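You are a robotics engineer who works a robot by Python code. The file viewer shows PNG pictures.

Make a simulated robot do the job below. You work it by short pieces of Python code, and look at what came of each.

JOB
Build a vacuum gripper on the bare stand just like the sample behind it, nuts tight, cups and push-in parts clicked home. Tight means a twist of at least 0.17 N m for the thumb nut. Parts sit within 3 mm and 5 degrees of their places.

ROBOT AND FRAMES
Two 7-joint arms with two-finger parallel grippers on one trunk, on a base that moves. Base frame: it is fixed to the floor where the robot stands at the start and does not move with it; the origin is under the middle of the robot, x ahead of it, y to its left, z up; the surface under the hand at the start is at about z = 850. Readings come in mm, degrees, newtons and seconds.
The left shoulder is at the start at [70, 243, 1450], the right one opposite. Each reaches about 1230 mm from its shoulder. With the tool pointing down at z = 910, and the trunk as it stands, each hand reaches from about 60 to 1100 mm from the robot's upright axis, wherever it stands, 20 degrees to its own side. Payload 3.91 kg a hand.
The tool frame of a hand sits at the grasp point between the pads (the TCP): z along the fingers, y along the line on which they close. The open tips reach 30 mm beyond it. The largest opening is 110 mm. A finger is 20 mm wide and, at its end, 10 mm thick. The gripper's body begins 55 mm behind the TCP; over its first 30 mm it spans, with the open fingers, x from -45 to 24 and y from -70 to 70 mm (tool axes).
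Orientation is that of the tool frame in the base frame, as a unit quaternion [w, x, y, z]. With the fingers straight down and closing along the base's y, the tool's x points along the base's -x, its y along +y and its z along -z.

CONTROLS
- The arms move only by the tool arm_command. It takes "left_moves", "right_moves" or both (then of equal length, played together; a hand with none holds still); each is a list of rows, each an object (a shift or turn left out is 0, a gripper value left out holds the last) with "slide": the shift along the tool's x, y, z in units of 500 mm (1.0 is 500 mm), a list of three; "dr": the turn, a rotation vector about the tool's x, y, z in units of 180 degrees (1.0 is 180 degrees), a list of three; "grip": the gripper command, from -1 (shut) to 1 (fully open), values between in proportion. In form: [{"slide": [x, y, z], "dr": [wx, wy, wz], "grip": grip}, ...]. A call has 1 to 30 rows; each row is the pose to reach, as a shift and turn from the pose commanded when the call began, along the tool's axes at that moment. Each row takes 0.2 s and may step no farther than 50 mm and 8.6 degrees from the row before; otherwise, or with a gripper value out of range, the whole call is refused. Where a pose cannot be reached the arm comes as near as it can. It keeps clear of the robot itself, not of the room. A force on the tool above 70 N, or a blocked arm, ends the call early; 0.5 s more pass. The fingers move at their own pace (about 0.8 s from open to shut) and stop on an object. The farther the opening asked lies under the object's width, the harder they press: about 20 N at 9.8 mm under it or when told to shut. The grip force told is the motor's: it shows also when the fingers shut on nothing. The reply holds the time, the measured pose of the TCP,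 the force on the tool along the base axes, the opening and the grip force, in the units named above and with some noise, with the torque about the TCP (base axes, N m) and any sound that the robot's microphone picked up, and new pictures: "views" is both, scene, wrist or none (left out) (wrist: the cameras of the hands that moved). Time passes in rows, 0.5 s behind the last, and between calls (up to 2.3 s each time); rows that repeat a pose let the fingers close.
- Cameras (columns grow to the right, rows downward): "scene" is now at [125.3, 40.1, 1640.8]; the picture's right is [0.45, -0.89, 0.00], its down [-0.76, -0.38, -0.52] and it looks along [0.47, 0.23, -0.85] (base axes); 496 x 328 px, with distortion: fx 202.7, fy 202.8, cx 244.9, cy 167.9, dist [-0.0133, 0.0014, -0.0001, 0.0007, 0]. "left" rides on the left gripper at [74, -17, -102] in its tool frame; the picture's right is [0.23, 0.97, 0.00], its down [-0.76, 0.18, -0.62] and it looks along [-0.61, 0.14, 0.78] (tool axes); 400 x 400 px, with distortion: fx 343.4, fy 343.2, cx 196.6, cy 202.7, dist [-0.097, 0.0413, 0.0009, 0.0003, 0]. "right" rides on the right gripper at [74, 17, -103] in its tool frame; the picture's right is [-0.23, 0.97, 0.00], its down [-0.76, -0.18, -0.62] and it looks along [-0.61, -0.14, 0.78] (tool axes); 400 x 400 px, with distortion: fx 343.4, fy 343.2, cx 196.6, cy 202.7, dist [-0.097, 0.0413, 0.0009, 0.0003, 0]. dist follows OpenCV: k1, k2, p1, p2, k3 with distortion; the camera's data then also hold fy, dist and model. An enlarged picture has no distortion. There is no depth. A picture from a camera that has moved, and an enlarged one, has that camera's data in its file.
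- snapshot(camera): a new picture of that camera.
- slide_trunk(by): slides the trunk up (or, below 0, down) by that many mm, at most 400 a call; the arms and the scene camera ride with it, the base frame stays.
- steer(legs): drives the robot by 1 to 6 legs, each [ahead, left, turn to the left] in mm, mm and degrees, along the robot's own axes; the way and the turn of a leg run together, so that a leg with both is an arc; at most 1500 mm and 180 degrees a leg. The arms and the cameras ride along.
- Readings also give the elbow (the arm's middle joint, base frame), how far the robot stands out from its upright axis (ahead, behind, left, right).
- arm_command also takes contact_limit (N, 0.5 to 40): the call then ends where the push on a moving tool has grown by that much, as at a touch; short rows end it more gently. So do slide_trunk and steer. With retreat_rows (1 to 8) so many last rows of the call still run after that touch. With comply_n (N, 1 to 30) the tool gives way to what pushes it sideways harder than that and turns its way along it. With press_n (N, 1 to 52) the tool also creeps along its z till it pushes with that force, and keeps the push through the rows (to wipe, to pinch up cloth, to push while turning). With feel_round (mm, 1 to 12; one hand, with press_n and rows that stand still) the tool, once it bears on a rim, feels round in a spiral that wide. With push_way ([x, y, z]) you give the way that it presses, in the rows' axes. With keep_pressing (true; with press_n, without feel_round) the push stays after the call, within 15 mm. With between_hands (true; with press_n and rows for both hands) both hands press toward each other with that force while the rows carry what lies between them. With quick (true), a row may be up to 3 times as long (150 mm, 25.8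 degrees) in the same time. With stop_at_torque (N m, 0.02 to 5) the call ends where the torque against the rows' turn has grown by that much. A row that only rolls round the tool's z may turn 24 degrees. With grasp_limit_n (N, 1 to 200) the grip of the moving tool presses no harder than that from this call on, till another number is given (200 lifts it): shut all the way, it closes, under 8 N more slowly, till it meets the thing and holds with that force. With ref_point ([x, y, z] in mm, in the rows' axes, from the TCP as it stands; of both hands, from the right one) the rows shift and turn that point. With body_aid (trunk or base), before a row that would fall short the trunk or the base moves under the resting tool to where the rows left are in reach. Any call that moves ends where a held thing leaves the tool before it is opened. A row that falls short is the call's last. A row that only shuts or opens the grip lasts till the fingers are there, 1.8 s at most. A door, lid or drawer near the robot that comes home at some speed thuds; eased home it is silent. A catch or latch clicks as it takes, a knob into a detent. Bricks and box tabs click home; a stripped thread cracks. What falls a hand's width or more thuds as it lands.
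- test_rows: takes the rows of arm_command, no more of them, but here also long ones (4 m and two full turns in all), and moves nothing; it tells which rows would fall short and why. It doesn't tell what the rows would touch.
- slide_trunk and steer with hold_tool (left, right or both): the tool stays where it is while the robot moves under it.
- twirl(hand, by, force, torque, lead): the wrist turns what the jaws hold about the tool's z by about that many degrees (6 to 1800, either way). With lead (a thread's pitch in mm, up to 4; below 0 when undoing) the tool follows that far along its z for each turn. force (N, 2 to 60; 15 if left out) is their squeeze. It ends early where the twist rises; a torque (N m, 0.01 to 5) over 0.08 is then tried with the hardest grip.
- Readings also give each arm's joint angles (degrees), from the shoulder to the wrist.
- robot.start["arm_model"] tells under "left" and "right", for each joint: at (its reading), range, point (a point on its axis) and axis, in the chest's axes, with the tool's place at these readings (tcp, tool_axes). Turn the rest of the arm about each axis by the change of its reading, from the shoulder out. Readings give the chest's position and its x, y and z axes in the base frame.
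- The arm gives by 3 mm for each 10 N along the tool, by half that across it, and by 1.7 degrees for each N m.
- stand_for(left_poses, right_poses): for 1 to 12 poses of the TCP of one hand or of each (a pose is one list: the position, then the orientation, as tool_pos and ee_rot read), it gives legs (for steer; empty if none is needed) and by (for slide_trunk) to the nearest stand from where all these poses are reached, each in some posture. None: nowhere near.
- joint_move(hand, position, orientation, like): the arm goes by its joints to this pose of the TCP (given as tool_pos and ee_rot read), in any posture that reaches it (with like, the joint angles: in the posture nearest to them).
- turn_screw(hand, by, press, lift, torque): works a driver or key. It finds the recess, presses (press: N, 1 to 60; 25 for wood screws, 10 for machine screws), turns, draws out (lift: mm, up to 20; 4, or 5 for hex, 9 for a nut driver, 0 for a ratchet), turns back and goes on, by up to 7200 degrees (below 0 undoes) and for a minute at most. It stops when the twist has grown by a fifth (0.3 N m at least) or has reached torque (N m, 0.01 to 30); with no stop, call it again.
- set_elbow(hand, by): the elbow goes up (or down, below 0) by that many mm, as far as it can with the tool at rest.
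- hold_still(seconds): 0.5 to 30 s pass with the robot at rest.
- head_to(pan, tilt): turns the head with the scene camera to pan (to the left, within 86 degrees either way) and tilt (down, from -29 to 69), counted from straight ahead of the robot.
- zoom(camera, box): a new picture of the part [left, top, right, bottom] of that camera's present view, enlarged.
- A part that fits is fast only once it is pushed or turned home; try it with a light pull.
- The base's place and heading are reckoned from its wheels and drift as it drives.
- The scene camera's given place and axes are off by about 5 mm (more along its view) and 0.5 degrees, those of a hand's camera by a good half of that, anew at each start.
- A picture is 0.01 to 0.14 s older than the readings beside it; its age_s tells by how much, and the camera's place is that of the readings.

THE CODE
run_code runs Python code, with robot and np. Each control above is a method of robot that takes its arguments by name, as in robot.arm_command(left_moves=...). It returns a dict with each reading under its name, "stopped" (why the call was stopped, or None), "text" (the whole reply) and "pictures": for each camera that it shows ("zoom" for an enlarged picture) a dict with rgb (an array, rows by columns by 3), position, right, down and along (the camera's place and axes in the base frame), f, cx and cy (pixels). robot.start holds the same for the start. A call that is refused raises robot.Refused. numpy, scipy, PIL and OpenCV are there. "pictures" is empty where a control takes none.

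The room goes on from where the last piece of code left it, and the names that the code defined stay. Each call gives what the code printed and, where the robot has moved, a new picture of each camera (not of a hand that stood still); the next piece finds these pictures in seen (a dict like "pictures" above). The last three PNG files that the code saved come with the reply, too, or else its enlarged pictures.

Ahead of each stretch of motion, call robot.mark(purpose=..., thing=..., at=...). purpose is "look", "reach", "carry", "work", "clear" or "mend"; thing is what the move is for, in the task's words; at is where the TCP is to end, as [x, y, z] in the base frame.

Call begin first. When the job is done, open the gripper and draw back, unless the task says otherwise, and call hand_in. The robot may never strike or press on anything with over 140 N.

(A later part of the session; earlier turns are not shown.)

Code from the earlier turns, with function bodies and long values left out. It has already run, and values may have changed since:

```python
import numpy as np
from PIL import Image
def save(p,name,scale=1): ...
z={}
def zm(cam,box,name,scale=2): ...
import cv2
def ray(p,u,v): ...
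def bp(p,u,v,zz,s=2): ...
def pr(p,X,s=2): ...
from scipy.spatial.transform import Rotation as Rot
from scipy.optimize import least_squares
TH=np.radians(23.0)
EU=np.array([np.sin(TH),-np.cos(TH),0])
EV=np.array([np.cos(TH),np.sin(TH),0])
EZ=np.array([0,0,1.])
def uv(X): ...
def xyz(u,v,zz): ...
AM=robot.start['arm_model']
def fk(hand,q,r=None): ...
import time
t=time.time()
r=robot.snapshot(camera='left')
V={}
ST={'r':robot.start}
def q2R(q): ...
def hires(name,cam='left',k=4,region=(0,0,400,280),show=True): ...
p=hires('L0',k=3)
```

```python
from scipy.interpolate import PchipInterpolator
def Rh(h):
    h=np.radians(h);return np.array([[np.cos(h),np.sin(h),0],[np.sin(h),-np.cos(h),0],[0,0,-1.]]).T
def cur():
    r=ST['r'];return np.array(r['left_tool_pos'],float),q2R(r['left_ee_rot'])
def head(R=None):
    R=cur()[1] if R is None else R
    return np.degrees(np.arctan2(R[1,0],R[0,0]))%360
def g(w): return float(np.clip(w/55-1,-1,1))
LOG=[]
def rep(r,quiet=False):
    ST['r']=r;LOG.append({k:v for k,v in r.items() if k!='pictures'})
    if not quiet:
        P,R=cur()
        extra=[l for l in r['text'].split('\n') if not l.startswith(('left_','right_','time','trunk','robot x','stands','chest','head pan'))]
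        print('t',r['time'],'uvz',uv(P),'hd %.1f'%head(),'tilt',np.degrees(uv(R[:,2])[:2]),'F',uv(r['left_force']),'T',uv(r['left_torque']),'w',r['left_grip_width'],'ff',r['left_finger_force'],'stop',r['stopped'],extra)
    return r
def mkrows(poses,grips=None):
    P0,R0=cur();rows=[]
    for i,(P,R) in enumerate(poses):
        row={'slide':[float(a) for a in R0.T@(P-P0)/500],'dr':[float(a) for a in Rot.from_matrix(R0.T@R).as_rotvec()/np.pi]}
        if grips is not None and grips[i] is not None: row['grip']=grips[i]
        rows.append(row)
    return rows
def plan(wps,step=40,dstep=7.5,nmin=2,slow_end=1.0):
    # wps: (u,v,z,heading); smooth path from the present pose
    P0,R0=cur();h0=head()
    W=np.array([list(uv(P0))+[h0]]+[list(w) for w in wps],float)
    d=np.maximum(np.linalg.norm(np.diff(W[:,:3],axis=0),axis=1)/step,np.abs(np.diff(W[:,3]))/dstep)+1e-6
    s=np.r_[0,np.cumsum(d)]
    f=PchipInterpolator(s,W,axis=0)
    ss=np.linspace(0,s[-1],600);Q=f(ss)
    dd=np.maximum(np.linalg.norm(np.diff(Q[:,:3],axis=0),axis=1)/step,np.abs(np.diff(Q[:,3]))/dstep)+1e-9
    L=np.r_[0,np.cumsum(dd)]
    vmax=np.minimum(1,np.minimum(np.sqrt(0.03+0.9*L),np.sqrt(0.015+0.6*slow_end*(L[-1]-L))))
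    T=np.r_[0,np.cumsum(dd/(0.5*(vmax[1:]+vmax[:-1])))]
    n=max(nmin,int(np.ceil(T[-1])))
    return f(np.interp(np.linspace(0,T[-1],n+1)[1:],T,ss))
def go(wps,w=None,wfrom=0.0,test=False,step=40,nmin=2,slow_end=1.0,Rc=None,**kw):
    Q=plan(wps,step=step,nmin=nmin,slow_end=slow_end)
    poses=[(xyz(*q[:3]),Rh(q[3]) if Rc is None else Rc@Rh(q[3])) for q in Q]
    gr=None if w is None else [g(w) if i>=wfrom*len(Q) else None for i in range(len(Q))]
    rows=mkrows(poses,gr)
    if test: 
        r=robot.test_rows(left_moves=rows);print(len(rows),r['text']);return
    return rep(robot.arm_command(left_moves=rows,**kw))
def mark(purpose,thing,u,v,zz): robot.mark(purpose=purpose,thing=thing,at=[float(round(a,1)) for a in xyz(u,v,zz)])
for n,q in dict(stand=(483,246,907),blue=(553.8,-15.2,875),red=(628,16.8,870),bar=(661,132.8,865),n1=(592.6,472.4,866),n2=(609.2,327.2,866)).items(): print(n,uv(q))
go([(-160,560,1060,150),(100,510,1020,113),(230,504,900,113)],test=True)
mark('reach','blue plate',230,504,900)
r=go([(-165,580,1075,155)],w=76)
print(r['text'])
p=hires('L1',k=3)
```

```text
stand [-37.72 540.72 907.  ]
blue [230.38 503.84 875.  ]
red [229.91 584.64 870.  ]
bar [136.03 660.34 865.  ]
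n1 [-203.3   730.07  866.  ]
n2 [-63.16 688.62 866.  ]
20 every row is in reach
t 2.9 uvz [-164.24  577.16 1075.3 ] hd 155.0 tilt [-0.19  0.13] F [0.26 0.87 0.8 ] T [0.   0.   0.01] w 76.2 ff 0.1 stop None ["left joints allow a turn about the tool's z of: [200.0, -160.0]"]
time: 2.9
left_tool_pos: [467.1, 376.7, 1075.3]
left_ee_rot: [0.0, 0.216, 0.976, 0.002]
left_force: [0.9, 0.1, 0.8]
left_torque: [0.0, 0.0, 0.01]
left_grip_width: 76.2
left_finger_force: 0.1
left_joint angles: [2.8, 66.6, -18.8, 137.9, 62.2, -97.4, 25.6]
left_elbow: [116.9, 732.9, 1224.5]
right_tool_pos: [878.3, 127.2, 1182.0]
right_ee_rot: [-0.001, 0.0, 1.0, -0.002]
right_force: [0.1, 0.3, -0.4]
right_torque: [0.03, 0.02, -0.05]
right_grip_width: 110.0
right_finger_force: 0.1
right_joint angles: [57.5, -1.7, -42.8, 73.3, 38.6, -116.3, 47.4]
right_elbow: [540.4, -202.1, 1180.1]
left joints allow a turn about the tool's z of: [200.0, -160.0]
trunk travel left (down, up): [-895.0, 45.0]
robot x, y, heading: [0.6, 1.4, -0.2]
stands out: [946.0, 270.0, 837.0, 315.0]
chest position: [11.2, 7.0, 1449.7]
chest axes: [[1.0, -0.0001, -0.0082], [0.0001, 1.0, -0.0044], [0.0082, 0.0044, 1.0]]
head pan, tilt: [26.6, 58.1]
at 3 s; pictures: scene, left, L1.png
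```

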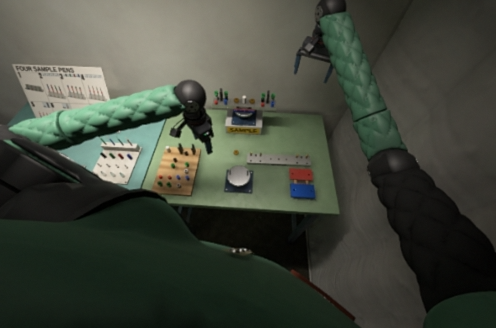

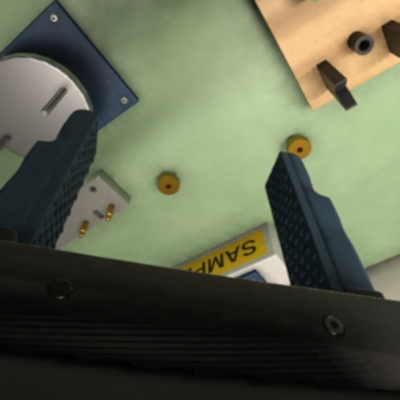

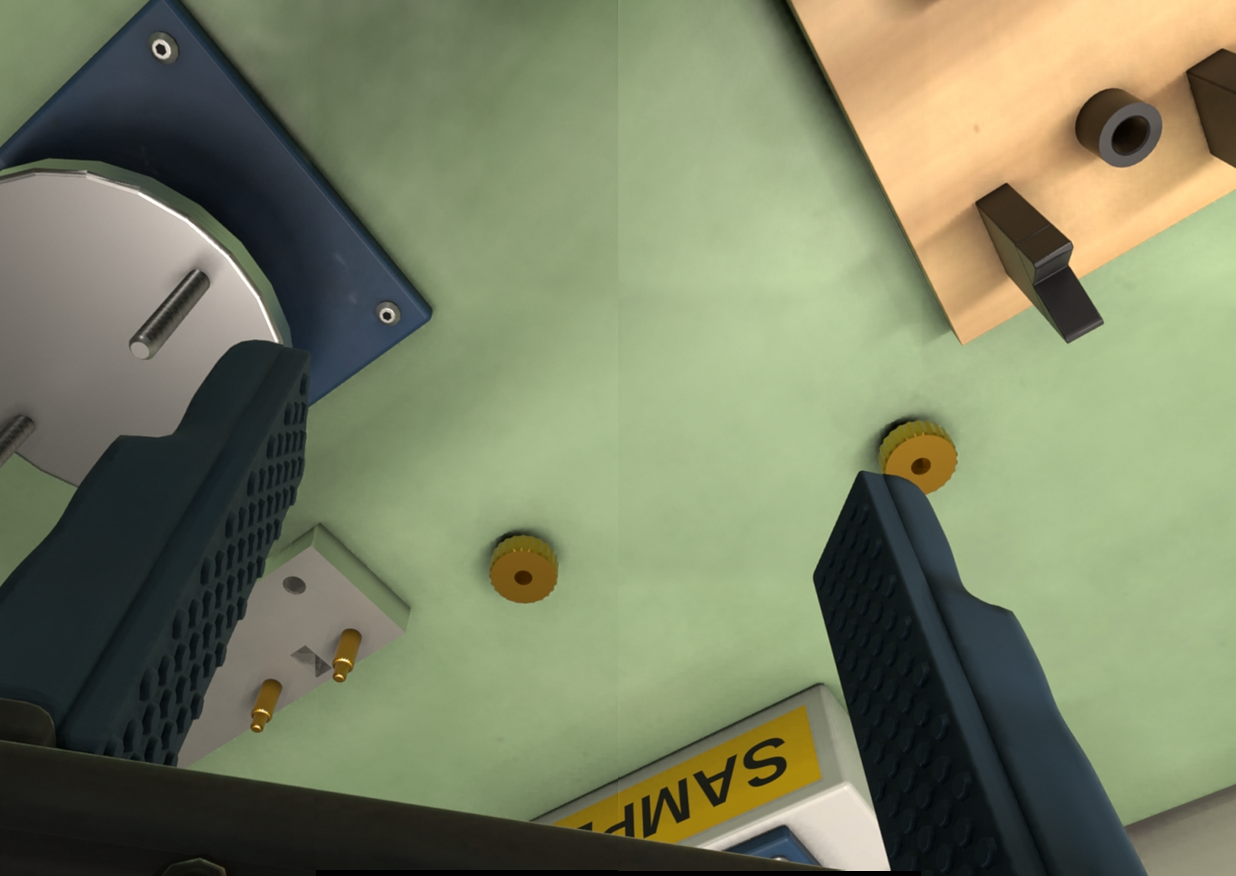

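```python
r=go([(-55,540,1040,128)])
p=hires('L2',k=3)
```

```text
t 4.5 uvz [ -52.94  540.45 1040.6 ] hd 127.9 tilt [-0.17 -0.15] F [ 0.28 -0.12 -0.2 ] T [ 0.01 -0.03 -0.01] w 76.2 ff 0.0 stop None ["left joints allow a turn about the tool's z of: [190.0, -170.0]"]
at 5 s; pictures: scene, left, L2.png
```

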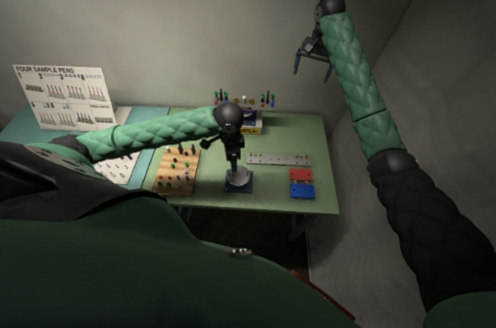

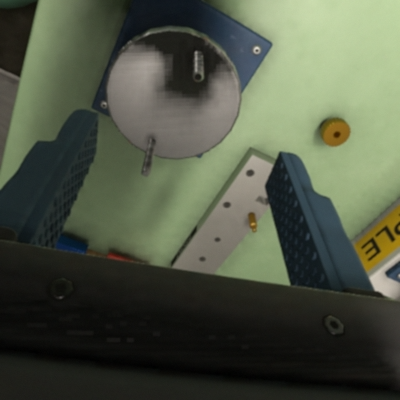

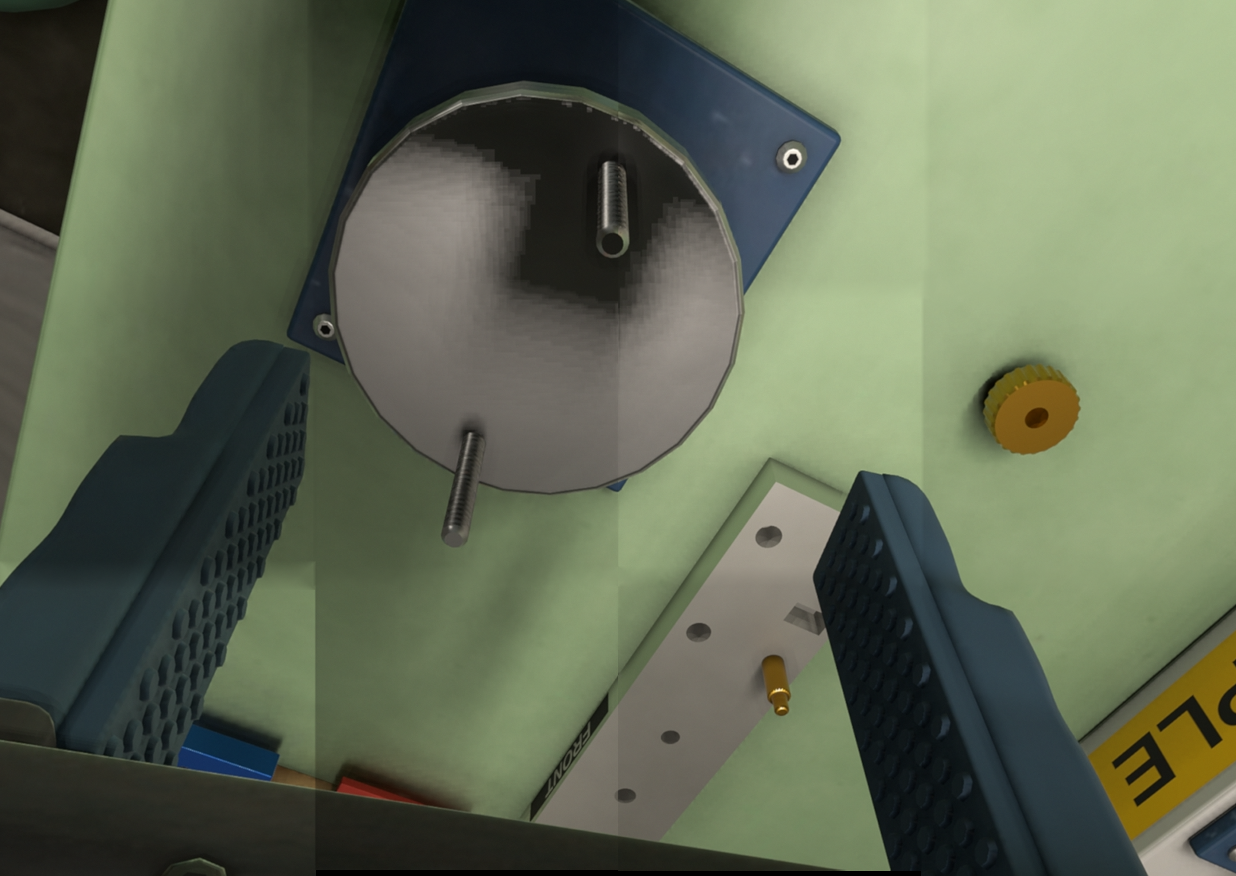

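```python
r=go([(150,522,1005,113)])
p=hires('L3',k=3)
```

```text
t 6.6 uvz [ 148.03  520.98 1006.7 ] hd 112.8 tilt [-0.09  0.35] F [-0.29  0.34 -0.3 ] T [0.03 0.02 0.  ] w 76.2 ff 0.0 stop None ["left joints allow a turn about the tool's z of: [190.0, -170.0]"]
at 7 s; pictures: scene, left, L3.png
```

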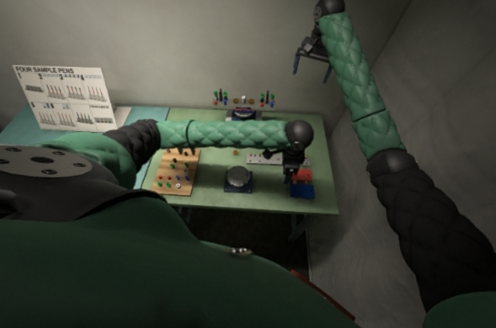

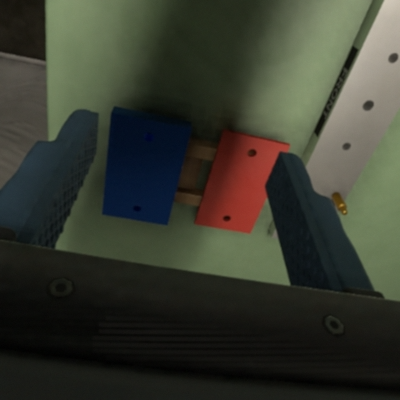

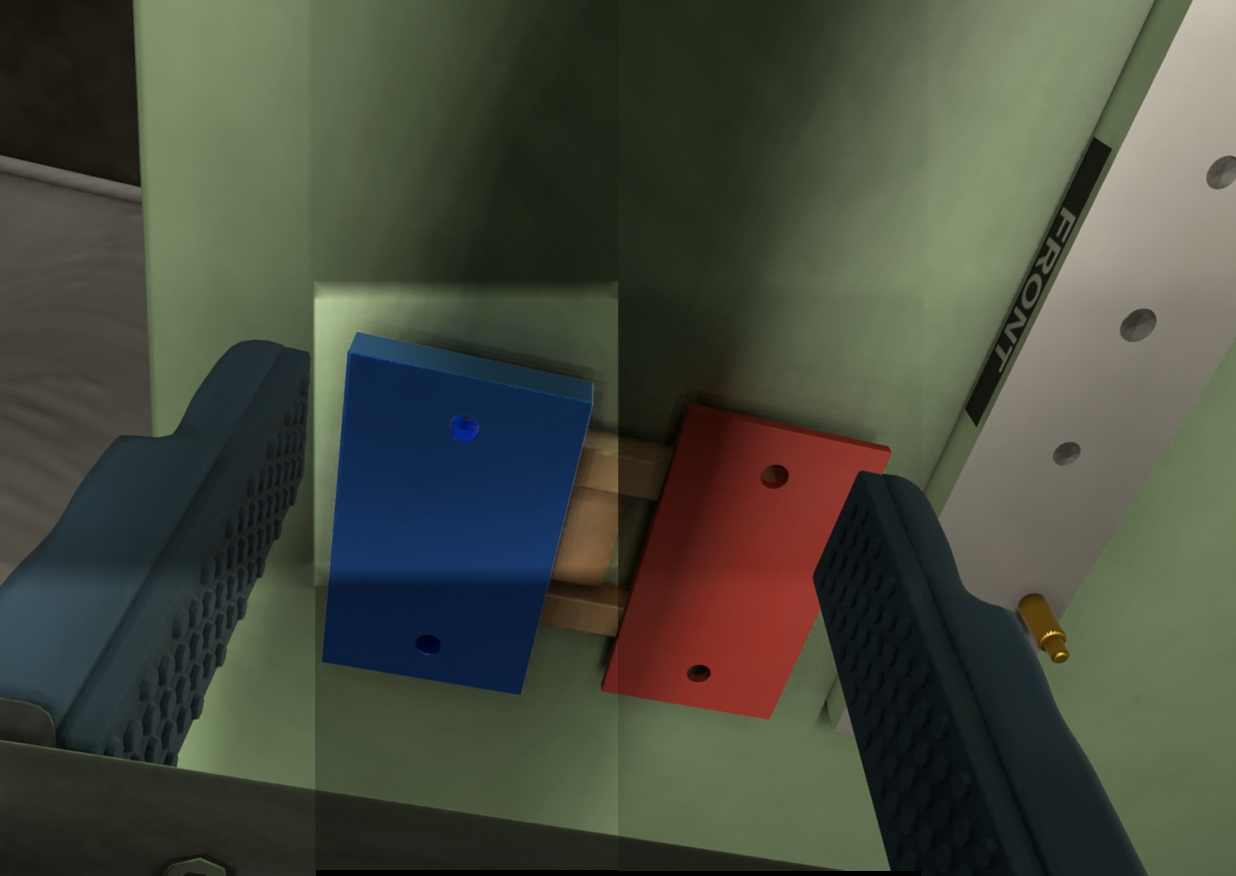

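```python
for n in z: z[n]['cam']='scene'
OBS=[]  # (view,name,u,v) in view pixels
def add(view,d,s=1):
    for n,(u,v) in d.items():
        OBS[:]=[o for o in OBS if not(o[0]==view and o[1]==n)]
        OBS.append((view,n,(u+.5)/s-.5,(v+.5)/s-.5))
for n in ('stand','bar','plates','nuts','p1','p2','sl','sr'): V['s_'+n]=z[n]; z[n]['grp']='S0'
add('s_stand',dict(stL=(349,200),stR=(609,215),scBR=(657,246),scFR=(641,511),scFL=(303,489)),2)
add('s_bar',dict(F1=(133,334),F2=(249,339),S1=(375,310),C=(469,314),S2=(564,318),F3=(693,358),F4=(810,363),N1=(137,233),N2=(254,238),N3=(700,257),N4=(818,261),barFL=(85,353)),2)
add('s_plates',dict(rh1=(355,194),rh2=(590,209),rBL=(306,117),rBR=(626,134),rFR=(646,292),rFL=(314,273),bh1=(376,428),bh2=(626,444),bBL=(325,335),bBR=(664,356),bFR=(686,543),bFL=(333,520)),2)
add('s_nuts',dict(n1=(203,222),n2=(756,388)),2)
add('s_p1',dict(k1=(517,250),k2=(333,356),wh=(213,164),bdBR=(757,189)),2)
add('L0',dict(n1=(222,395),k1=(372,174),k2=(471,17),wh=(641,182)))
add('L1',dict(n1=(921,466),n2=(523,577),k1=(1130,133),bdBR=(962,344),scFL=(162,48),scBL=(387,315),stL=(140,350),F1=(294,585),N1=(339,677),N2=(257,727),barFL=(313,543)))
add('L2',dict(n2=(1036,417),scBL=(792,158),scFR=(325,327),stL=(612,243),stR=(454,538),F1=(768,536),F2=(698,632),S1=(670,737),C=(626,795),N2=(782,709),barFL=(776,482)))
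add('L3',dict(bh1=(464,427),bh2=(428,644),bFL=(349,352),bBL=(592,404),bBR=(521,694),bFR=(323,661),rh1=(774,476),rh2=(698,673),rFL=(693,409),rBL=(890,452),rBR=(769,719),rFR=(602,690),S1=(1222,172),C=(1138,325),S2=(1067,453),N3=(1061,656)))
FO=[('L0',1,-1,178,324),('L0',-1,-1,181,455),('L0',1,1,970,494),('L0',-1,1,916,597),('L1',1,-1,309,351),('L1',1,1,861,471),('L1',-1,1,814,576)]
def camR(p): return np.array([p['right'],p['down'],p['along']],float).T
# nominal mount from the readings
Ms=[(q2R(V[n]['q']).T@camR(V[n]),q2R(V[n]['q']).T@(V[n]['position']-V[n]['tcp'])) for n in ('L0','L1','L2','L3')]
for a,b in Ms: print(b,np.degrees(Rot.from_matrix(Ms[0][0].T@a).as_rotvec()))
RM=Rot.from_matrix([a for a,b in Ms]).mean().as_matrix();TM=np.mean([b for a,b in Ms],0)
CAL=dict(left=np.zeros(6),scene=np.zeros(6),view={},pts={})
def campose(p,cal=None,dv=None):
    cal=CAL[p['cam']] if cal is None else cal
    R=camR(p);U,_,Vt=np.linalg.svd(R);R=U@Vt;o=np.array(p['position'],float)
    if p['cam']=='left':
        Rt=R@RM.T
        o=o+Rt@cal[:3];R=Rt@Rot.from_rotvec(np.radians(cal[3:])).as_matrix()@RM
        if dv is not None:
            D=Rot.from_rotvec(np.radians(dv[3:])).as_matrix();o=p['tcp']+D@(o-p['tcp'])+dv[:3];R=D@R
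    else:
        o=o+R@cal[:3];R=R@Rot.from_rotvec(np.radians(cal[3:])).as_matrix()
        if dv is not None: o=o+dv[:3];R=Rot.from_rotvec(np.radians(dv[3:])).as_matrix()@R
    return o,R
def proj(p,o,R,X):
    c=(np.array(X)-o)@R;return np.stack([p['f']*c[...,0]/c[...,2]+p['cx'],p['f']*c[...,1]/c[...,2]+p['cy']],-1)
def toolcam(cal=None):
    cal=CAL['left'] if cal is None else cal
    return TM+cal[:3],Rot.from_rotvec(np.radians(cal[3:])).as_matrix()@RM
def vpose(n,usedv=True): return campose(V[n],None,CAL['view'].get(V[n].get('grp',n)) if usedv else None)
def vray(n,u,v,usedv=True):
    p=V[n];o,R=vpose(n,usedv);d=R@np.array([(u-p['cx'])/p['f'],(v-p['cy'])/p['f'],1]);return o,d/np.linalg.norm(d)
def vbp(n,u,v,zz,usedv=True):
    o,d=vray(n,u,v,usedv);return uv(o+d*(zz-o[2])/d[2])
def vpr(n,U,usedv=True): return proj(V[n],*vpose(n,usedv),xyz(*U))
def tri(rays):
    A=sum(np.eye(3)-np.outer(d,d) for o,d in rays);b=sum((np.eye(3)-np.outer(d,d))@o for o,d in rays);return np.linalg.solve(A,b)
TOBS=[] # (view,name,u,v): points fixed in the tool
def BA(sp=0.35,sr=0.08,verbose=True,extra=None):
    from collections import Counter
    cnt=Counter(o[1] for o in OBS);names=[n for n in cnt if len({V[o[0]].get('grp',o[0]) for o in OBS if o[1]==n})>1]
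    ob=[o for o in OBS if o[1] in names];views=sorted({o[0] for o in ob});grps=sorted({V[v].get('grp',v) for v in views})
    X0=[xyz(*CAL['pts'][n]) if n in CAL['pts'] else tri([vray(o[0],o[2],o[3]) for o in ob if o[1]==n]) for n in names]
    x0=np.r_[CAL['left'],CAL['scene'],CAL.get('fing',[10,0,30]),np.ravel([CAL['view'].get(g_,np.zeros(6)) for g_ in grps]),np.ravel(X0)]
    byv={v:([names.index(o[1]) for o in ob if o[0]==v],np.array([o[2:] for o in ob if o[0]==v])) for v in views}
    ng=len(grps)
    def res(x,show=False):
        cl,cs,fg=x[:6],x[6:12],x[12:15];dv=x[15:15+6*ng].reshape(-1,6);X=x[15+6*ng:].reshape(-1,3);out=[]
        for v in views:
            p=V[v];o,R=campose(p,cl if p['cam']=='left' else cs,dv[grps.index(p.get('grp',v))])
            e=proj(p,o,R,X[byv[v][0]])-byv[v][1];out.append(e.ravel()/(p.get('sig') or (p['f']/1030 if p['cam']=='left' else 0.6)))
            if show: print(v,'rms px %.2f'%np.sqrt((e**2).mean()),[(names[i],ee.round(1)) for i,ee in zip(byv[v][0],e) if np.abs(ee).max()>2*p['f']/1030])
        o,R=toolcam(cl)
        for v,sx,sy,a,b in FO:
            e=proj(V[v],o,R,[sx*fg[0],sy*(V[v]['w']/2+fg[1]),fg[2]])-[a,b];out.append(e/(2.5*V[v]['f']/1030))
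            if show: print('  finger',v,e.round(1),end='')
        out+=[cl/[3,3,3,.3,.3,.3],cs/[5,5,8,.5,.5,.5],(fg-[10,0,30])/[1,1,1],(dv/[sp,sp,sp,sr,sr,sr]).ravel()]
        if extra: out.append(extra({n:X[i] for i,n in enumerate(names)}))
        return np.concatenate(out)
    s=least_squares(res,x0,loss='soft_l1',f_scale=2);x=s.x
    sd=np.sqrt(np.diag(np.linalg.inv(s.jac.T@s.jac)))
    CAL.update(left=x[:6],scene=x[6:12],fing=x[12:15]);CAL['view'].update({g_:x[15+6*i:21+6*i] for i,g_ in enumerate(grps)})
    CAL['pts'].update({n:uv(x[15+6*ng+3*i:18+6*ng+3*i]) for i,n in enumerate(names)})
    if verbose:
        res(x,True);print();print('cost',s.cost,'left',x[:6],sd[:6],'\nscene',x[6:12],'fing',x[12:15])
        for g_ in grps: print(g_,CAL['view'][g_])
        for i,n in enumerate(names): print(n,CAL['pts'][n],sd[15+6*ng+3*i:18+6*ng+3*i])
BA()
```

```text
[  74.6   -18.2  -101.61] [0. 0. 0.]
[  73.04  -18.22 -103.21] [0.17 0.14 0.  ]
[  74.77  -17.37 -102.8 ] [ 0.15  0.   -0.14]
[  72.76  -16.11 -101.58] [ 0.04 -0.02 -0.1 ]
L0 rms px 0.54 []
L1 rms px 0.39 []
L2 rms px 0.40 []
L3 rms px 0.22 []
s_bar rms px 0.13 []
s_nuts rms px 0.10 []
s_p1 rms px 0.45 []
s_plates rms px 0.21 []
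s_stand rms px 0.21 []
  finger L0 [-0.6  0.2]  finger L0 [-0.1 -1.6]  finger L0 [ 0.5 -0.8]  finger L0 [-0.4  0.2]  finger L1 [1.  1.4]  finger L1 [ 0.2 -1.1]  finger L1 [-0.5  1.2]
cost 13.256237708322159 left [ 0.03  3.83  3.4  -0.05 -0.04 -0.11] [0.86 0.54 1.53 0.15 0.15 0.12] 
scene [ 0.55  0.9  -4.84 -0.18  0.33 -0.24] fing [ 9.7   0.63 29.71]
L0 [-0.07 -0.01  0.06 -0.01  0.01 -0.01]
L1 [ 0.09  0.15 -0.04  0.01 -0.    0.03]
L2 [ 0.1  -0.21  0.03 -0.01 -0.02  0.  ]
L3 [-0.12  0.07 -0.05 -0.    0.01 -0.01]
S0 [-0.01 -0.01  0.01 -0.01 -0.    0.  ]
stL [-67.72 537.64 952.59] [0.75 0.63 2.  ]
stR [  4.14 537.46 952.76] [0.78 0.78 1.95]
scFR [ 17.89 491.99 859.56] [0.75 0.8  2.11]
scFL [-82.09 492.66 859.13] [0.73 0.65 2.11]
F1 [ 14.77 639.12 864.92] [1.11 0.84 2.19]
F2 [ 58.89 639.88 864.91] [1.2  0.92 2.28]
S1 [106.68 656.69 864.9 ] [1.13 0.94 2.19]
C [142.74 657.85 864.33] [1.25 0.99 2.28]
S2 [179.7  660.07 861.83] [2.25 1.11 3.4 ]
N1 [ 14.08 669.01 889.35] [1.18 0.86 2.18]
N2 [ 58.26 670.12 888.68] [1.2  0.92 2.15]
N3 [226.53 673.49 888.32] [1.79 1.23 2.53]
barFL [ -2.72 630.62 863.15] [1.09 0.82 2.21]
rh1 [202.84 585.33 863.92] [1.15 1.15 2.41]
rh2 [274.99 585.03 863.96] [1.14 1.34 2.24]
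rBL [189.62 613.4  862.48] [1.41 1.12 2.65]
rBR [289.   613.   863.89] [1.29 1.39 2.29]
rFR [289.43 557.68 862.95] [1.04 1.37 2.17]
rFL [190.05 559.16 860.42] [0.99 1.11 2.37]
bh1 [202.51 502.28 871.82] [0.75 1.11 2.08]
bh2 [274.9  501.98 872.03] [0.84 1.3  2.04]
bBL [189.53 532.26 871.02] [0.83 1.08 2.18]
bBR [289.66 532.18 870.71] [0.94 1.35 2.1 ]
bFR [289.01 472.27 871.29] [0.81 1.33 2.01]
bFL [188.82 472.68 871.58] [0.68 1.06 2.02]
n1 [-197.9   726.68  863.79] [1.35 0.82 2.29]
n2 [-57.31 685.1  864.91] [1.18 0.79 2.2 ]
k1 [-285.7   654.01  880.48] [1.11 0.71 2.28]
k2 [-329.12  616.05  879.68] [1.07 0.7  2.4 ]
wh [-372.17  667.52  895.39] [1.24 0.84 2.55]
bdBR [-226.98  694.19  861.95] [1.57 1.1  2.94]
scBL [-81.93 582.52 860.1 ] [1.   0.72 2.62]
at 7 s; pictures: none, as the robot has not moved
```

```python
for l in [robot.start]+LOG: print(l['right_tool_pos'],l['right_ee_rot'],l['chest position'],l['left_tool_pos'])
print(seen['left']['position'],V['L3']['position'])
for c in ('left','right','scene'):
    p=robot.snapshot(camera=c)['pictures'][c];print(c,p['position'],p['along']*100,p['age_s'],robot.start['pictures'][c]['position'])
print(TM)
for n in ('L0','L1','L2','L3'):
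    p=V[n];Rt=camR(p)@RM.T;print(n,uv(p['position']-Rt@TM),uv(p['tcp']),head(Rt),np.degrees(uv(Rt[:,2])[:2]))
```

```text
[878.2, 127.8, 1181.9] [0.0, 0.0, 1.0, -0.001] [11.7, 7.4, 1449.9] [455.1, 586.3, 1137.3]
[878.3, 127.2, 1182.0] [-0.001, 0.0, 1.0, -0.002] [11.2, 7.0, 1449.7] [467.1, 376.7, 1075.3]
[878.1, 127.4, 1181.8] [-0.001, 0.0, 1.0, -0.002] [13.2, 5.5, 1450.9] [476.8, 259.9, 1040.6]
[878.1, 127.3, 1181.7] [-0.001, 0.0, 1.0, -0.002] [13.5, 4.0, 1449.6] [537.4, 67.3, 1006.7]
[ 493.8  127.7 1108.3] [ 493.8  127.7 1108.3]
left [ 493.8  127.7 1108.3] [ 37.05 -50.28 -78.1 ] 0.021 [ 380.7  568.3 1239.1]
right [ 803.5  145.6 1284.7] [ 60.65 -14.32 -78.21] 0.034 [ 803.6  146.  1284.7]
scene [ 129.4   35.4 1641.6] [ 46.37  23.46 -85.44] 0.037 [ 125.3   40.1 1640.8]
[  73.79  -17.48 -102.3 ]
L0 [-361.43  647.13 1136.74] [-361.87  648.01 1137.3 ] 179.93305328900146 [ 0.06 -0.06]
L1 [-163.47  577.13 1076.11] [-164.24  577.16 1075.3 ] 155.06151497856837 [-0.33  0.14]
L2 [ -53.97  540.19 1041.02] [ -52.94  540.45 1040.6 ] 127.99083266599332 [-0.2  -0.24]
L3 [ 149.18  522.25 1006.05] [ 148.03  520.98 1006.7 ] 112.84253780925657 [-0.03  0.3 ]
at 7 s; pictures: none, as the robot has not moved
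```

```python
T=[(-165,580,1075,155),(-55,540,1040,128),(150,522,1005,113)]
ns=['L0','L1','L2','L3']
Pc=V['L0']['tcp'].copy();Rc=Rh(180)
for i,t in enumerate(T):
    P0=V[ns[i]]['tcp'];R0=q2R(V[ns[i]]['q'])
    Pc=Pc+Rc@R0.T@(xyz(*t[:3])-P0);Rc=Rc@R0.T@Rh(t[3])
    p=V[ns[i+1]];Rt=camR(p)@RM.T
    print(uv(Pc),'read-cmd',uv(p['tcp']-Pc),'cam-cmd',uv(p['position']-Rt@TM-Pc),'cmd tilt',np.degrees(uv(Rc[:,2])[:2]),head(Rc))
import copy
keep={n:{k:V[n][k].copy() for k in('position','right','down','along')} for n in ns};CK=copy.deepcopy(CAL)
for n in ns:
    R=q2R(V[n]['q']);V[n]['position']=V[n]['tcp']+R@TM;V[n]['right'],V[n]['down'],V[n]['along']=(R@RM).T
import io,contextlib
b=io.StringIO()
with contextlib.redirect_stdout(b): BA()
print('\n'.join(b.getvalue().split('\n')[10:19]))
for n in ns: V[n].update(keep[n])
CAL.clear();CAL.update(CK)
```

```text
[-165.07  580.16 1074.61] read-cmd [ 0.82 -3.01  0.69] cam-cmd [ 1.6  -3.04  1.5 ] cmd tilt [-0.06  0.15] 154.9999263420785
[ -55.77  542.94 1039.54] read-cmd [ 2.83 -2.49  1.06] cam-cmd [ 1.8  -2.74  1.48] cmd tilt [0.13 0.02] 127.95798711390017
[ 147.35  524.64 1004.95] read-cmd [ 0.68 -3.66  1.75] cam-cmd [ 1.83 -2.39  1.1 ] cmd tilt [0.3  0.17] 113.012070054908
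cost 15.384493105585747 left [ 0.48  3.82  2.29 -0.01  0.03 -0.1 ] [0.88 0.54 1.53 0.15 0.15 0.12] 
scene [ 1.84  2.61 -2.47 -0.06  0.19 -0.23] fing [ 9.77  1.03 29.77]
L0 [-0.08 -0.14  0.01 -0.03  0.02 -0.04]
L1 [ 0.46  0.03  0.13  0.01 -0.04  0.01]
L2 [-0.43  0.27 -0.18  0.03  0.03  0.03]
L3 [ 0.07 -0.14  0.04 -0.04 -0.01 -0.  ]
S0 [-0.01 -0.01 -0.   -0.01 -0.    0.  ]
stL [-68.08 537.39 952.89] [0.77 0.63 2.01]
stR [  3.48 537.07 953.49] [0.8  0.79 1.96]
at 7 s; pictures: none, as the robot has not moved
```

```python
r=rep(robot.hold_still(seconds=0.5))
p=robot.snapshot(camera='left')['pictures']['left'];Rt=camR(p)@RM.T
print(p['position'],uv(p['position']-Rt@TM),head(Rt),np.degrees(uv(Rt[:,2])[:2]))
R=q2R(r['left_ee_rot']);print(R.T@(p['position']-r['left_tool_pos']),np.degrees(Rot.from_matrix(RM.T@R.T@camR(p)).as_rotvec()))
pp=robot.start['pictures']['right'];R=q2R(robot.start['right_ee_rot']);print(R.T@(pp['position']-robot.start['right_tool_pos']))
print(RM.T)
```

```text
t 7.1 uvz [ 148.11  521.16 1006.6 ] hd 112.8 tilt [0.13 0.22] F [0.79 0.32 0.6 ] T [-0.01 -0.01  0.02] w 76.2 ff 0.0 stop None []
[ 493.9  127.8 1108.2] [ 149.2   522.36 1005.99] 112.85250611861689 [0.01 0.28]
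[  72.49  -16.39 -101.83] [0.1  0.07 0.04]
[  74.6    17.99 -102.84]
[[ 0.23  0.97 -0.  ]
 [-0.76  0.18 -0.62]
 [-0.61  0.14  0.78]]
at 7 s; pictures: scene
```

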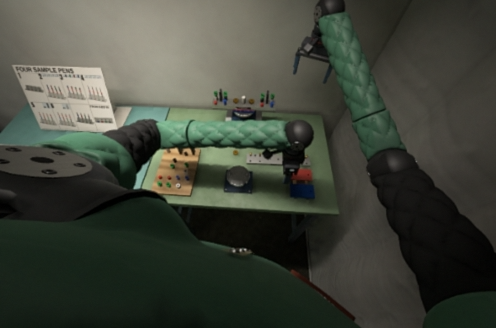

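```python
def cur():
    if ST.get('for') is not ST['r']:
        p=robot.snapshot(camera='left')['pictures']['left'];R=camR(p);U,_,Vt=np.linalg.svd(R);Rt=U@Vt@RM.T
        ST['pose']=(np.array(p['position'])-Rt@TM,Rt);ST['for']=ST['r']
    return ST['pose']
def hz(n,u,v,U):
    # height at which the view ray passes the vertical line through U
    o,d=vray(n,u,v);o=uv(o);d=uv(d);t=((np.array(U[:2])-o[:2])@d[:2])/(d[:2]@d[:2]);return o+t*d
P=CAL['pts']
print('disc',hz('L1',197,280,P['stL']),hz('L2',612,170,P['stL']),hz('L2',473,438,P['stR']))
print('blue bottom',hz('L3',358,333,P['bFL']),hz('L3',592,383,P['bBL']),'red bottom',hz('L3',888,446,P['rBL']),'bar bottom',hz('L2',770,458,P['barFL']),hz('L1',319,523,P['barFL']))
r=go([(232,503.5,935,113),(239,502.2,912,112.8),(239,502.2,893,112.8)])
p=hires('L4',k=3)
```

```text
disc [-67.68 537.31 909.36] [-67.8  537.78 904.8 ] [  4.26 536.91 907.5 ]
blue bottom [188.87 472.83 860.51] [189.54 532.2  859.26] red bottom [189.51 613.52 859.46] bar bottom [ -2.6  630.51 849.04] [ -2.44 630.11 849.43]
t 8.7 uvz [238.39 501.92 893.19] hd 112.9 tilt [ 0.04 -0.2 ] F [-0.56 -0.3   0.3 ] T [-0.    0.02 -0.01] w 76.2 ff 0.0 stop None ["left joints allow a turn about the tool's z of: [210.0, -210.0]"]
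at 9 s; pictures: scene, left, L4.png
```

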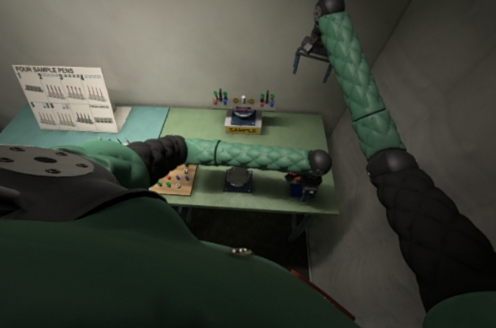

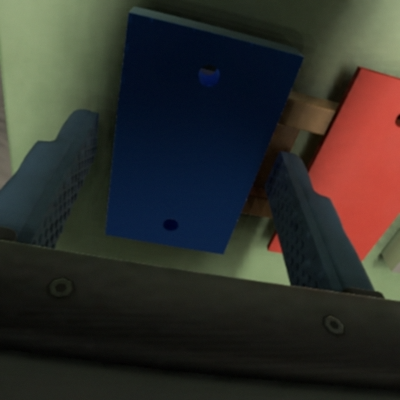

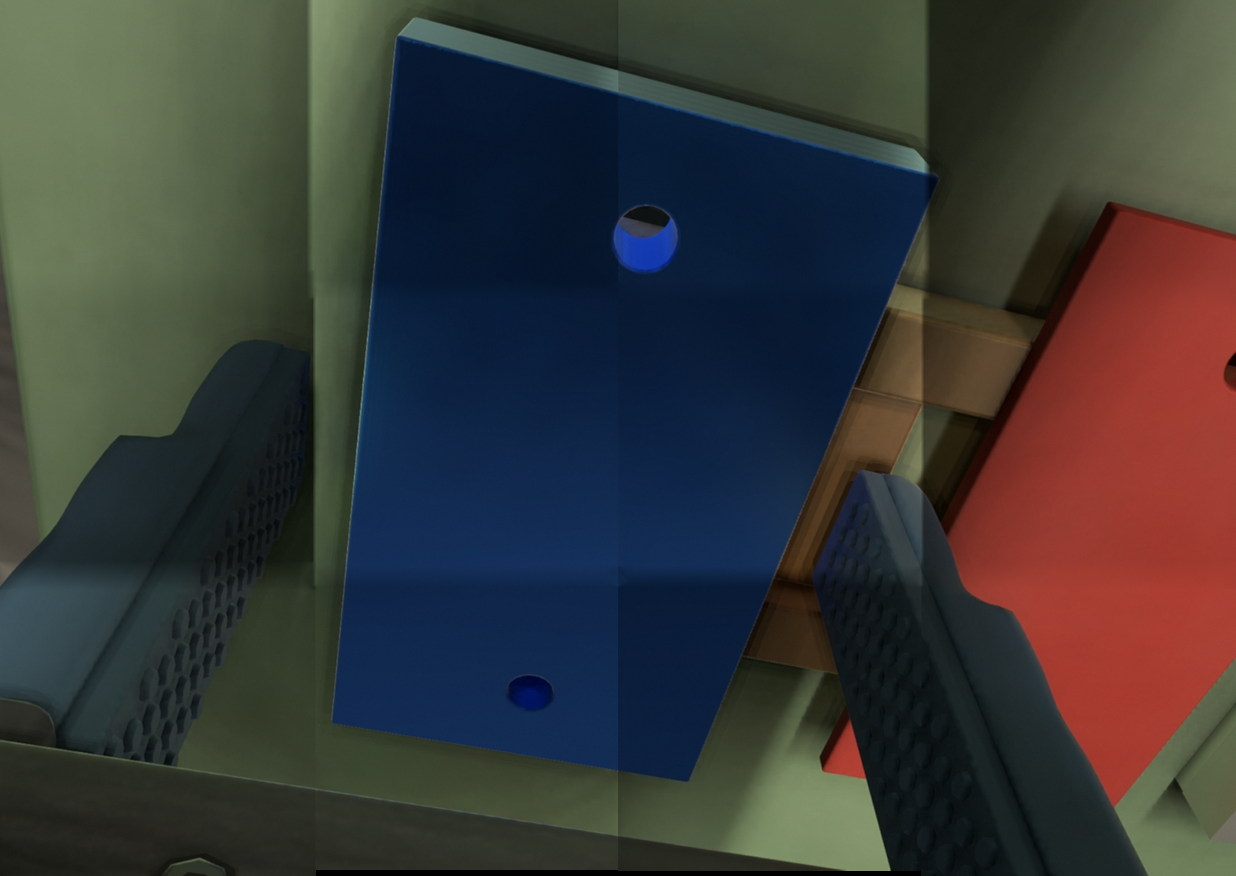

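```python
for n in ('L0','L1','L2','L3','L4'):
    p=V[n];p['tcpr']=p.get('tcpr',p['tcp']);p['tcp']=p['position']-camR(p)@RM.T@TM
add('L4',dict(bh1=(645.5,238.5),bh2=(530.5,692.5),bFL=(397,37),bBL=(938,176),bBR=(688,781),bFR=(332,722),rFR=(822,771),rFL=(1112,208)))
def BAq(keys=(),**kw):
    b=io.StringIO()
    with contextlib.redirect_stdout(b): BA(**kw)
    for l in b.getvalue().split('\n'):
        k=l.split(' ')[0]
        if k in('cost','scene') or k in keys or ('rms' in l and not l.endswith('[]')): print(l)
BAq(('L0','L1','L2','L3','L4','bh1','bh2','stL','stR','rh1','rh2'))
print(uv(V['L4']['tcpr']-V['L4']['tcp']))
def grip(w,n=1,**kw):
    return rep(robot.arm_command(left_moves=[{'grip':g(w)}]*n,**kw))
r=grip(0)
p=hires('L5',k=3)
```

```text
L0 rms px 0.51 []
L1 rms px 0.37 []
L2 rms px 0.40 []
L3 rms px 0.56 [('rFL', array([-0.8, -2.4]))]
L4 rms px 0.32 []
cost 20.17216402989293 left [-0.23  4.16  3.22  0.07  0.08 -0.07] [0.82 0.43 1.51 0.13 0.12 0.1 ] 
scene [ 1.46 -0.56 -3.22 -0.29  0.24 -0.2 ] fing [ 9.68  0.63 29.73]
L0 [-0.02 -0.04  0.05 -0.01  0.   -0.02]
L1 [ 0.15  0.16 -0.05  0.01 -0.    0.03]
L2 [ 0.03 -0.23  0.05 -0.02 -0.02  0.01]
L3 [-0.53  0.25 -0.   -0.01  0.04  0.01]
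L4 [ 0.29 -0.13 -0.05  0.02 -0.01 -0.03]
stL [-67.9  537.38 952.9 ] [0.73 0.59 1.93]
stR [  3.79 537.16 953.08] [0.75 0.7  1.87]
rh1 [201.66 584.35 864.79] [0.96 0.86 2.14]
rh2 [273.58 584.09 864.59] [0.94 0.98 2.  ]
bh1 [201.72 501.84 872.43] [0.58 0.78 1.84]
bh2 [273.63 501.57 872.5 ] [0.63 0.94 1.78]
[0.06 1.21 0.5 ]
t 9.7 uvz [238.16 502.03 893.69] hd 112.9 tilt [ 0.13 -0.28] F [ 0.95 -0.08  0.7 ] T [-0.1  -0.02  0.03] w 59.5 ff 20.3 stop None ["left joints allow a turn about the tool's z of: [210.0, -210.0]"]
at 10 s; pictures: scene, left, L5.png
```

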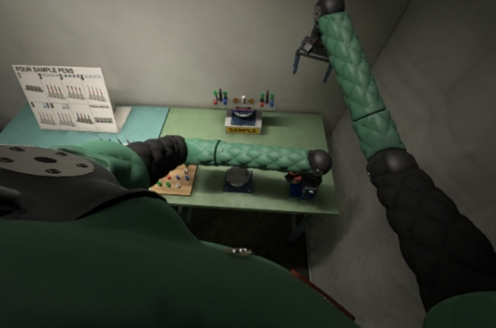

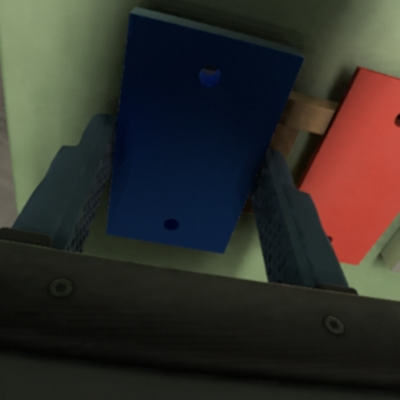

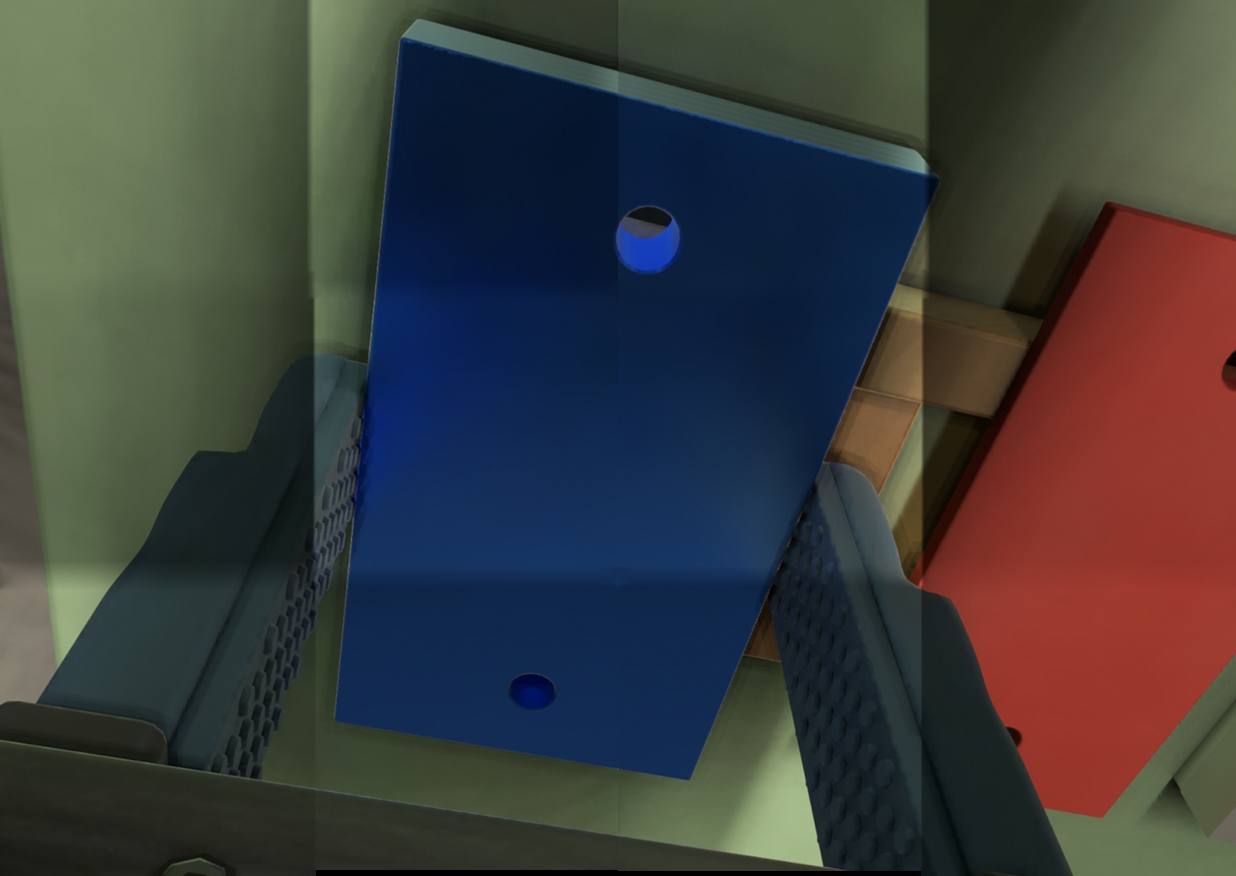

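```python
def tray(n,u,v):
    p=V[n];o,R=toolcam();d=R@np.array([(u-p['cx'])/p['f'],(v-p['cy'])/p['f'],1]);return o,d/np.linalg.norm(d)
def tbp(n,u,v,zt):
    o,d=tray(n,u,v);return o+d*(zt-o[2])/d[2]
def tpr(n,X): return proj(V[n],*toolcam(),X)
from scipy.optimize import brentq
def pair(n,a,b,L):
    zt=brentq(lambda t:np.linalg.norm(tbp(n,*a,t)-tbp(n,*b,t))-L,-40,120);return tbp(n,*a,zt),tbp(n,*b,zt)
h1,h2=pair('L5',(647.5,239.3),(532,691.3),71.9);print(h1,h2)
print([tbp('L5',*q,h1[2]) for q in [(400,39),(939,178),(690,779),(335,721)]])
def fit2(h1,h2,A,B):
    # hand pose (u,v,heading) that puts tool points h1,h2 over table points A,B
    def f(x):
        R=Rh(x[2]);return np.r_[(uv(R@h1)[:2]+x[:2]-A[:2]),(uv(R@h2)[:2]+x[:2]-B[:2])]
    return least_squares(f,[A[0],A[1],113]).x
P=CAL['pts'];t=fit2(h1,h2,P['stL'],P['stR']);print(t)
mark('carry','blue plate',t[0],t[1],941)
r=go([(232,503,935,113),(110,524,1003,113),(t[0]+8,t[1],1003,t[2]),(t[0],t[1],991,t[2])],slow_end=0.6)
p=hires('L6',k=3)
```

```text
[36.64 -0.   21.34] [-35.26  -0.07  21.34]
[array([ 50.44, -29.87,  21.34]), array([50.51, 29.81, 21.34]), array([-48.82,  29.66,  21.34]), array([-48.87, -29.82,  21.34])]
[-31.37 537.31 112.89]
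t 12.5 uvz [-31.26 538.5  989.26] hd 113.0 tilt [0.2  0.01] F [-0.17 -0.91 -2.1 ] T [ 0.01 -0.   -0.01] w 59.5 ff 19.9 stop None ["left joints allow a turn about the tool's z of: [180.0, -190.0]"]
at 13 s; pictures: scene, left, L6.png
```

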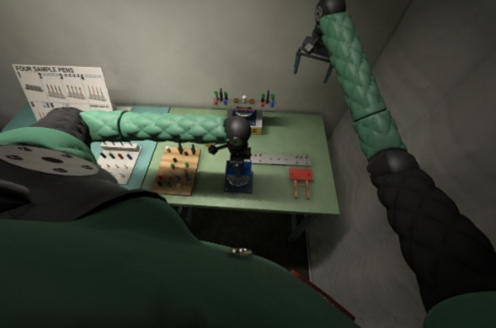

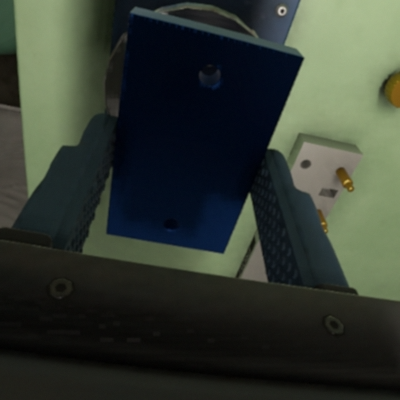

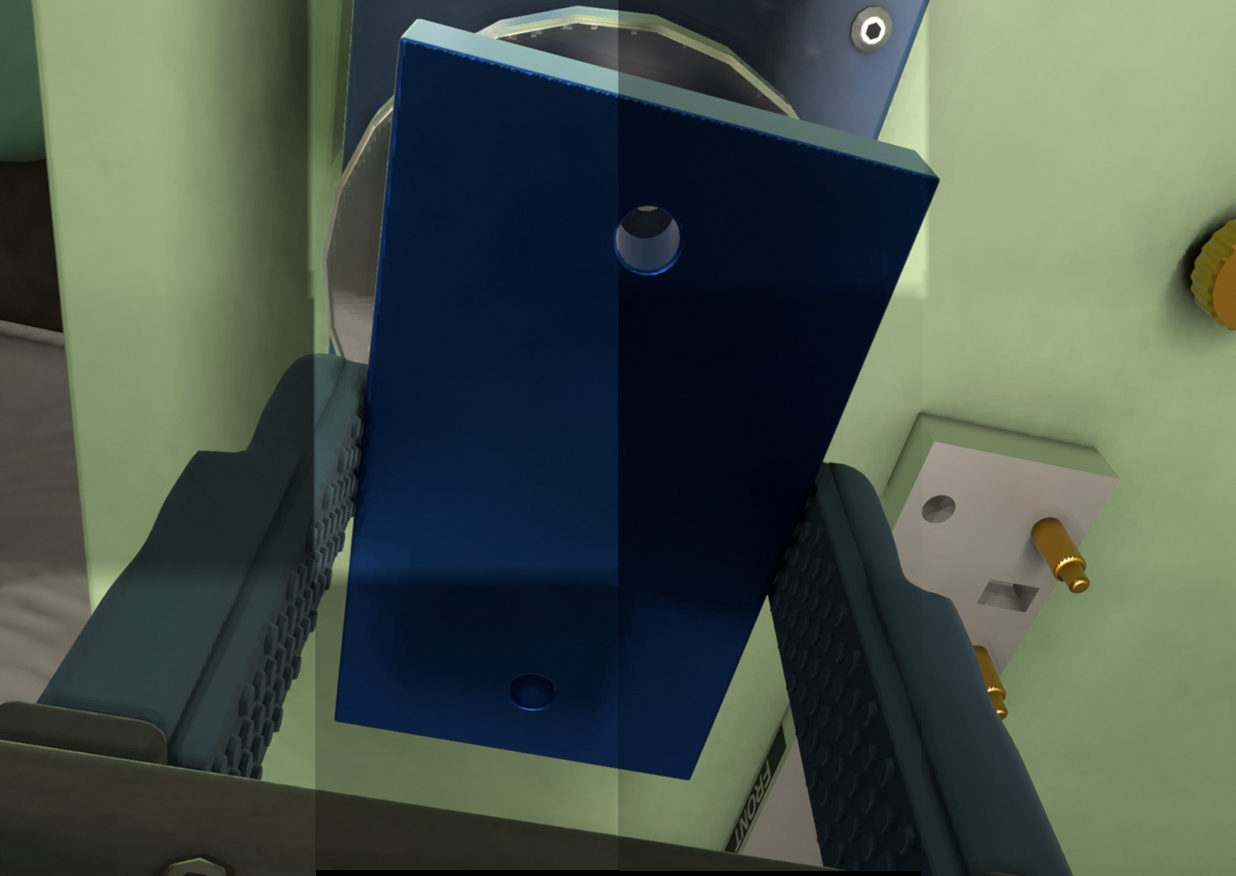

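```python
_h=hires
def hires(name,**kw):
    p=_h(name,**kw);p['tcpr']=p['tcp'];p['tcp']=p['position']-camR(p)@RM.T@TM;return p
p=V['L6'];p['tcpr']=p['tcp'];p['tcp']=p['position']-camR(p)@RM.T@TM
print(uv(p['tcpr']-p['tcp']))
for n in ('scBL','F1','N1','barFL','stL','N2'): print(n,vpr('L6',P[n]))
add('L6',dict(scBL=(873,31),F1=(938.5,509),N1=(1079,585),barFL=(934,442)))
BAq(('L6','stL','stR'))
from PIL import ImageDraw
def zoomv(name,box,circ=(),tcirc=(),scale=2,gamma=1.0):
    p=robot.zoom(camera='left',box=box)['pictures']['zoom'];p['cam']='left';p['w']=ST['r']['left_grip_width']
    p['tcp']=p['position']-camR(p)@RM.T@TM;V[name]=p
    return p
def show(name,circ=(),tcirc=(),scale=1,gamma=1.0,crop=None,out=None,usedv=True):
    p=V[name];a=p['rgb'];x0=y0=0
    if crop: x0,y0=crop[:2];a=a[crop[1]:crop[3],crop[0]:crop[2]]
    im=Image.fromarray((255*(a/255.)**gamma).astype(np.uint8));im=im.resize((im.width*scale,im.height*scale),Image.BICUBIC);d=ImageDraw.Draw(im)
    an=np.linspace(0,2*np.pi,36,endpoint=False);C=np.c_[np.cos(an),np.sin(an),0*an]
    for cs,fn,col in ((circ,lambda X:vpr(name,X,usedv),(255,0,255)),(tcirc,lambda X:tpr(name,X),(0,255,255))):
        for c,rad in cs:
            for q in C*rad+np.array(c):
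                x,y=(fn(q)-[x0,y0]+.5)*scale-.5;d.ellipse([x-1,y-1,x+1,y+1],fill=col)
    im.save((out or name)+'.png')
zoomv('Z6',[175,45,241,111]);V['Z6']['grp']='L6'
show('Z6',circ=[(P['stL'],2.1),(P['stL']-[0,0,1],3)],tcirc=[(h1,3.5),(h1+[0,0,12],3.5)],scale=2,gamma=0.6)
```

```text
[-0.33 -1.25  2.34]
scBL [867.17  33.84]
F1 [933.73 514.67]
N1 [1075.29  591.29]
barFL [929.87 445.29]
stL [635.63 197.31]
N2 [994.69 719.23]
L3 rms px 0.56 [('rFL', array([-0.8, -2.4]))]
L6 rms px 0.52 []
cost 25.41631904771249 left [-1.04  4.01  4.41 -0.04  0.1  -0.09] [0.77 0.42 1.45 0.12 0.12 0.1 ] 
scene [ 2.55  0.52 -3.13 -0.24  0.21 -0.18] fing [ 9.59  0.15 29.63]
L6 [-0.19 -0.43  0.23 -0.04 -0.01 -0.03]
stL [-67.38 538.1  950.99] [0.64 0.57 1.84]
stR [  4.43 537.83 951.22] [0.67 0.68 1.78]
at 13 s; pictures: Z6.png
```

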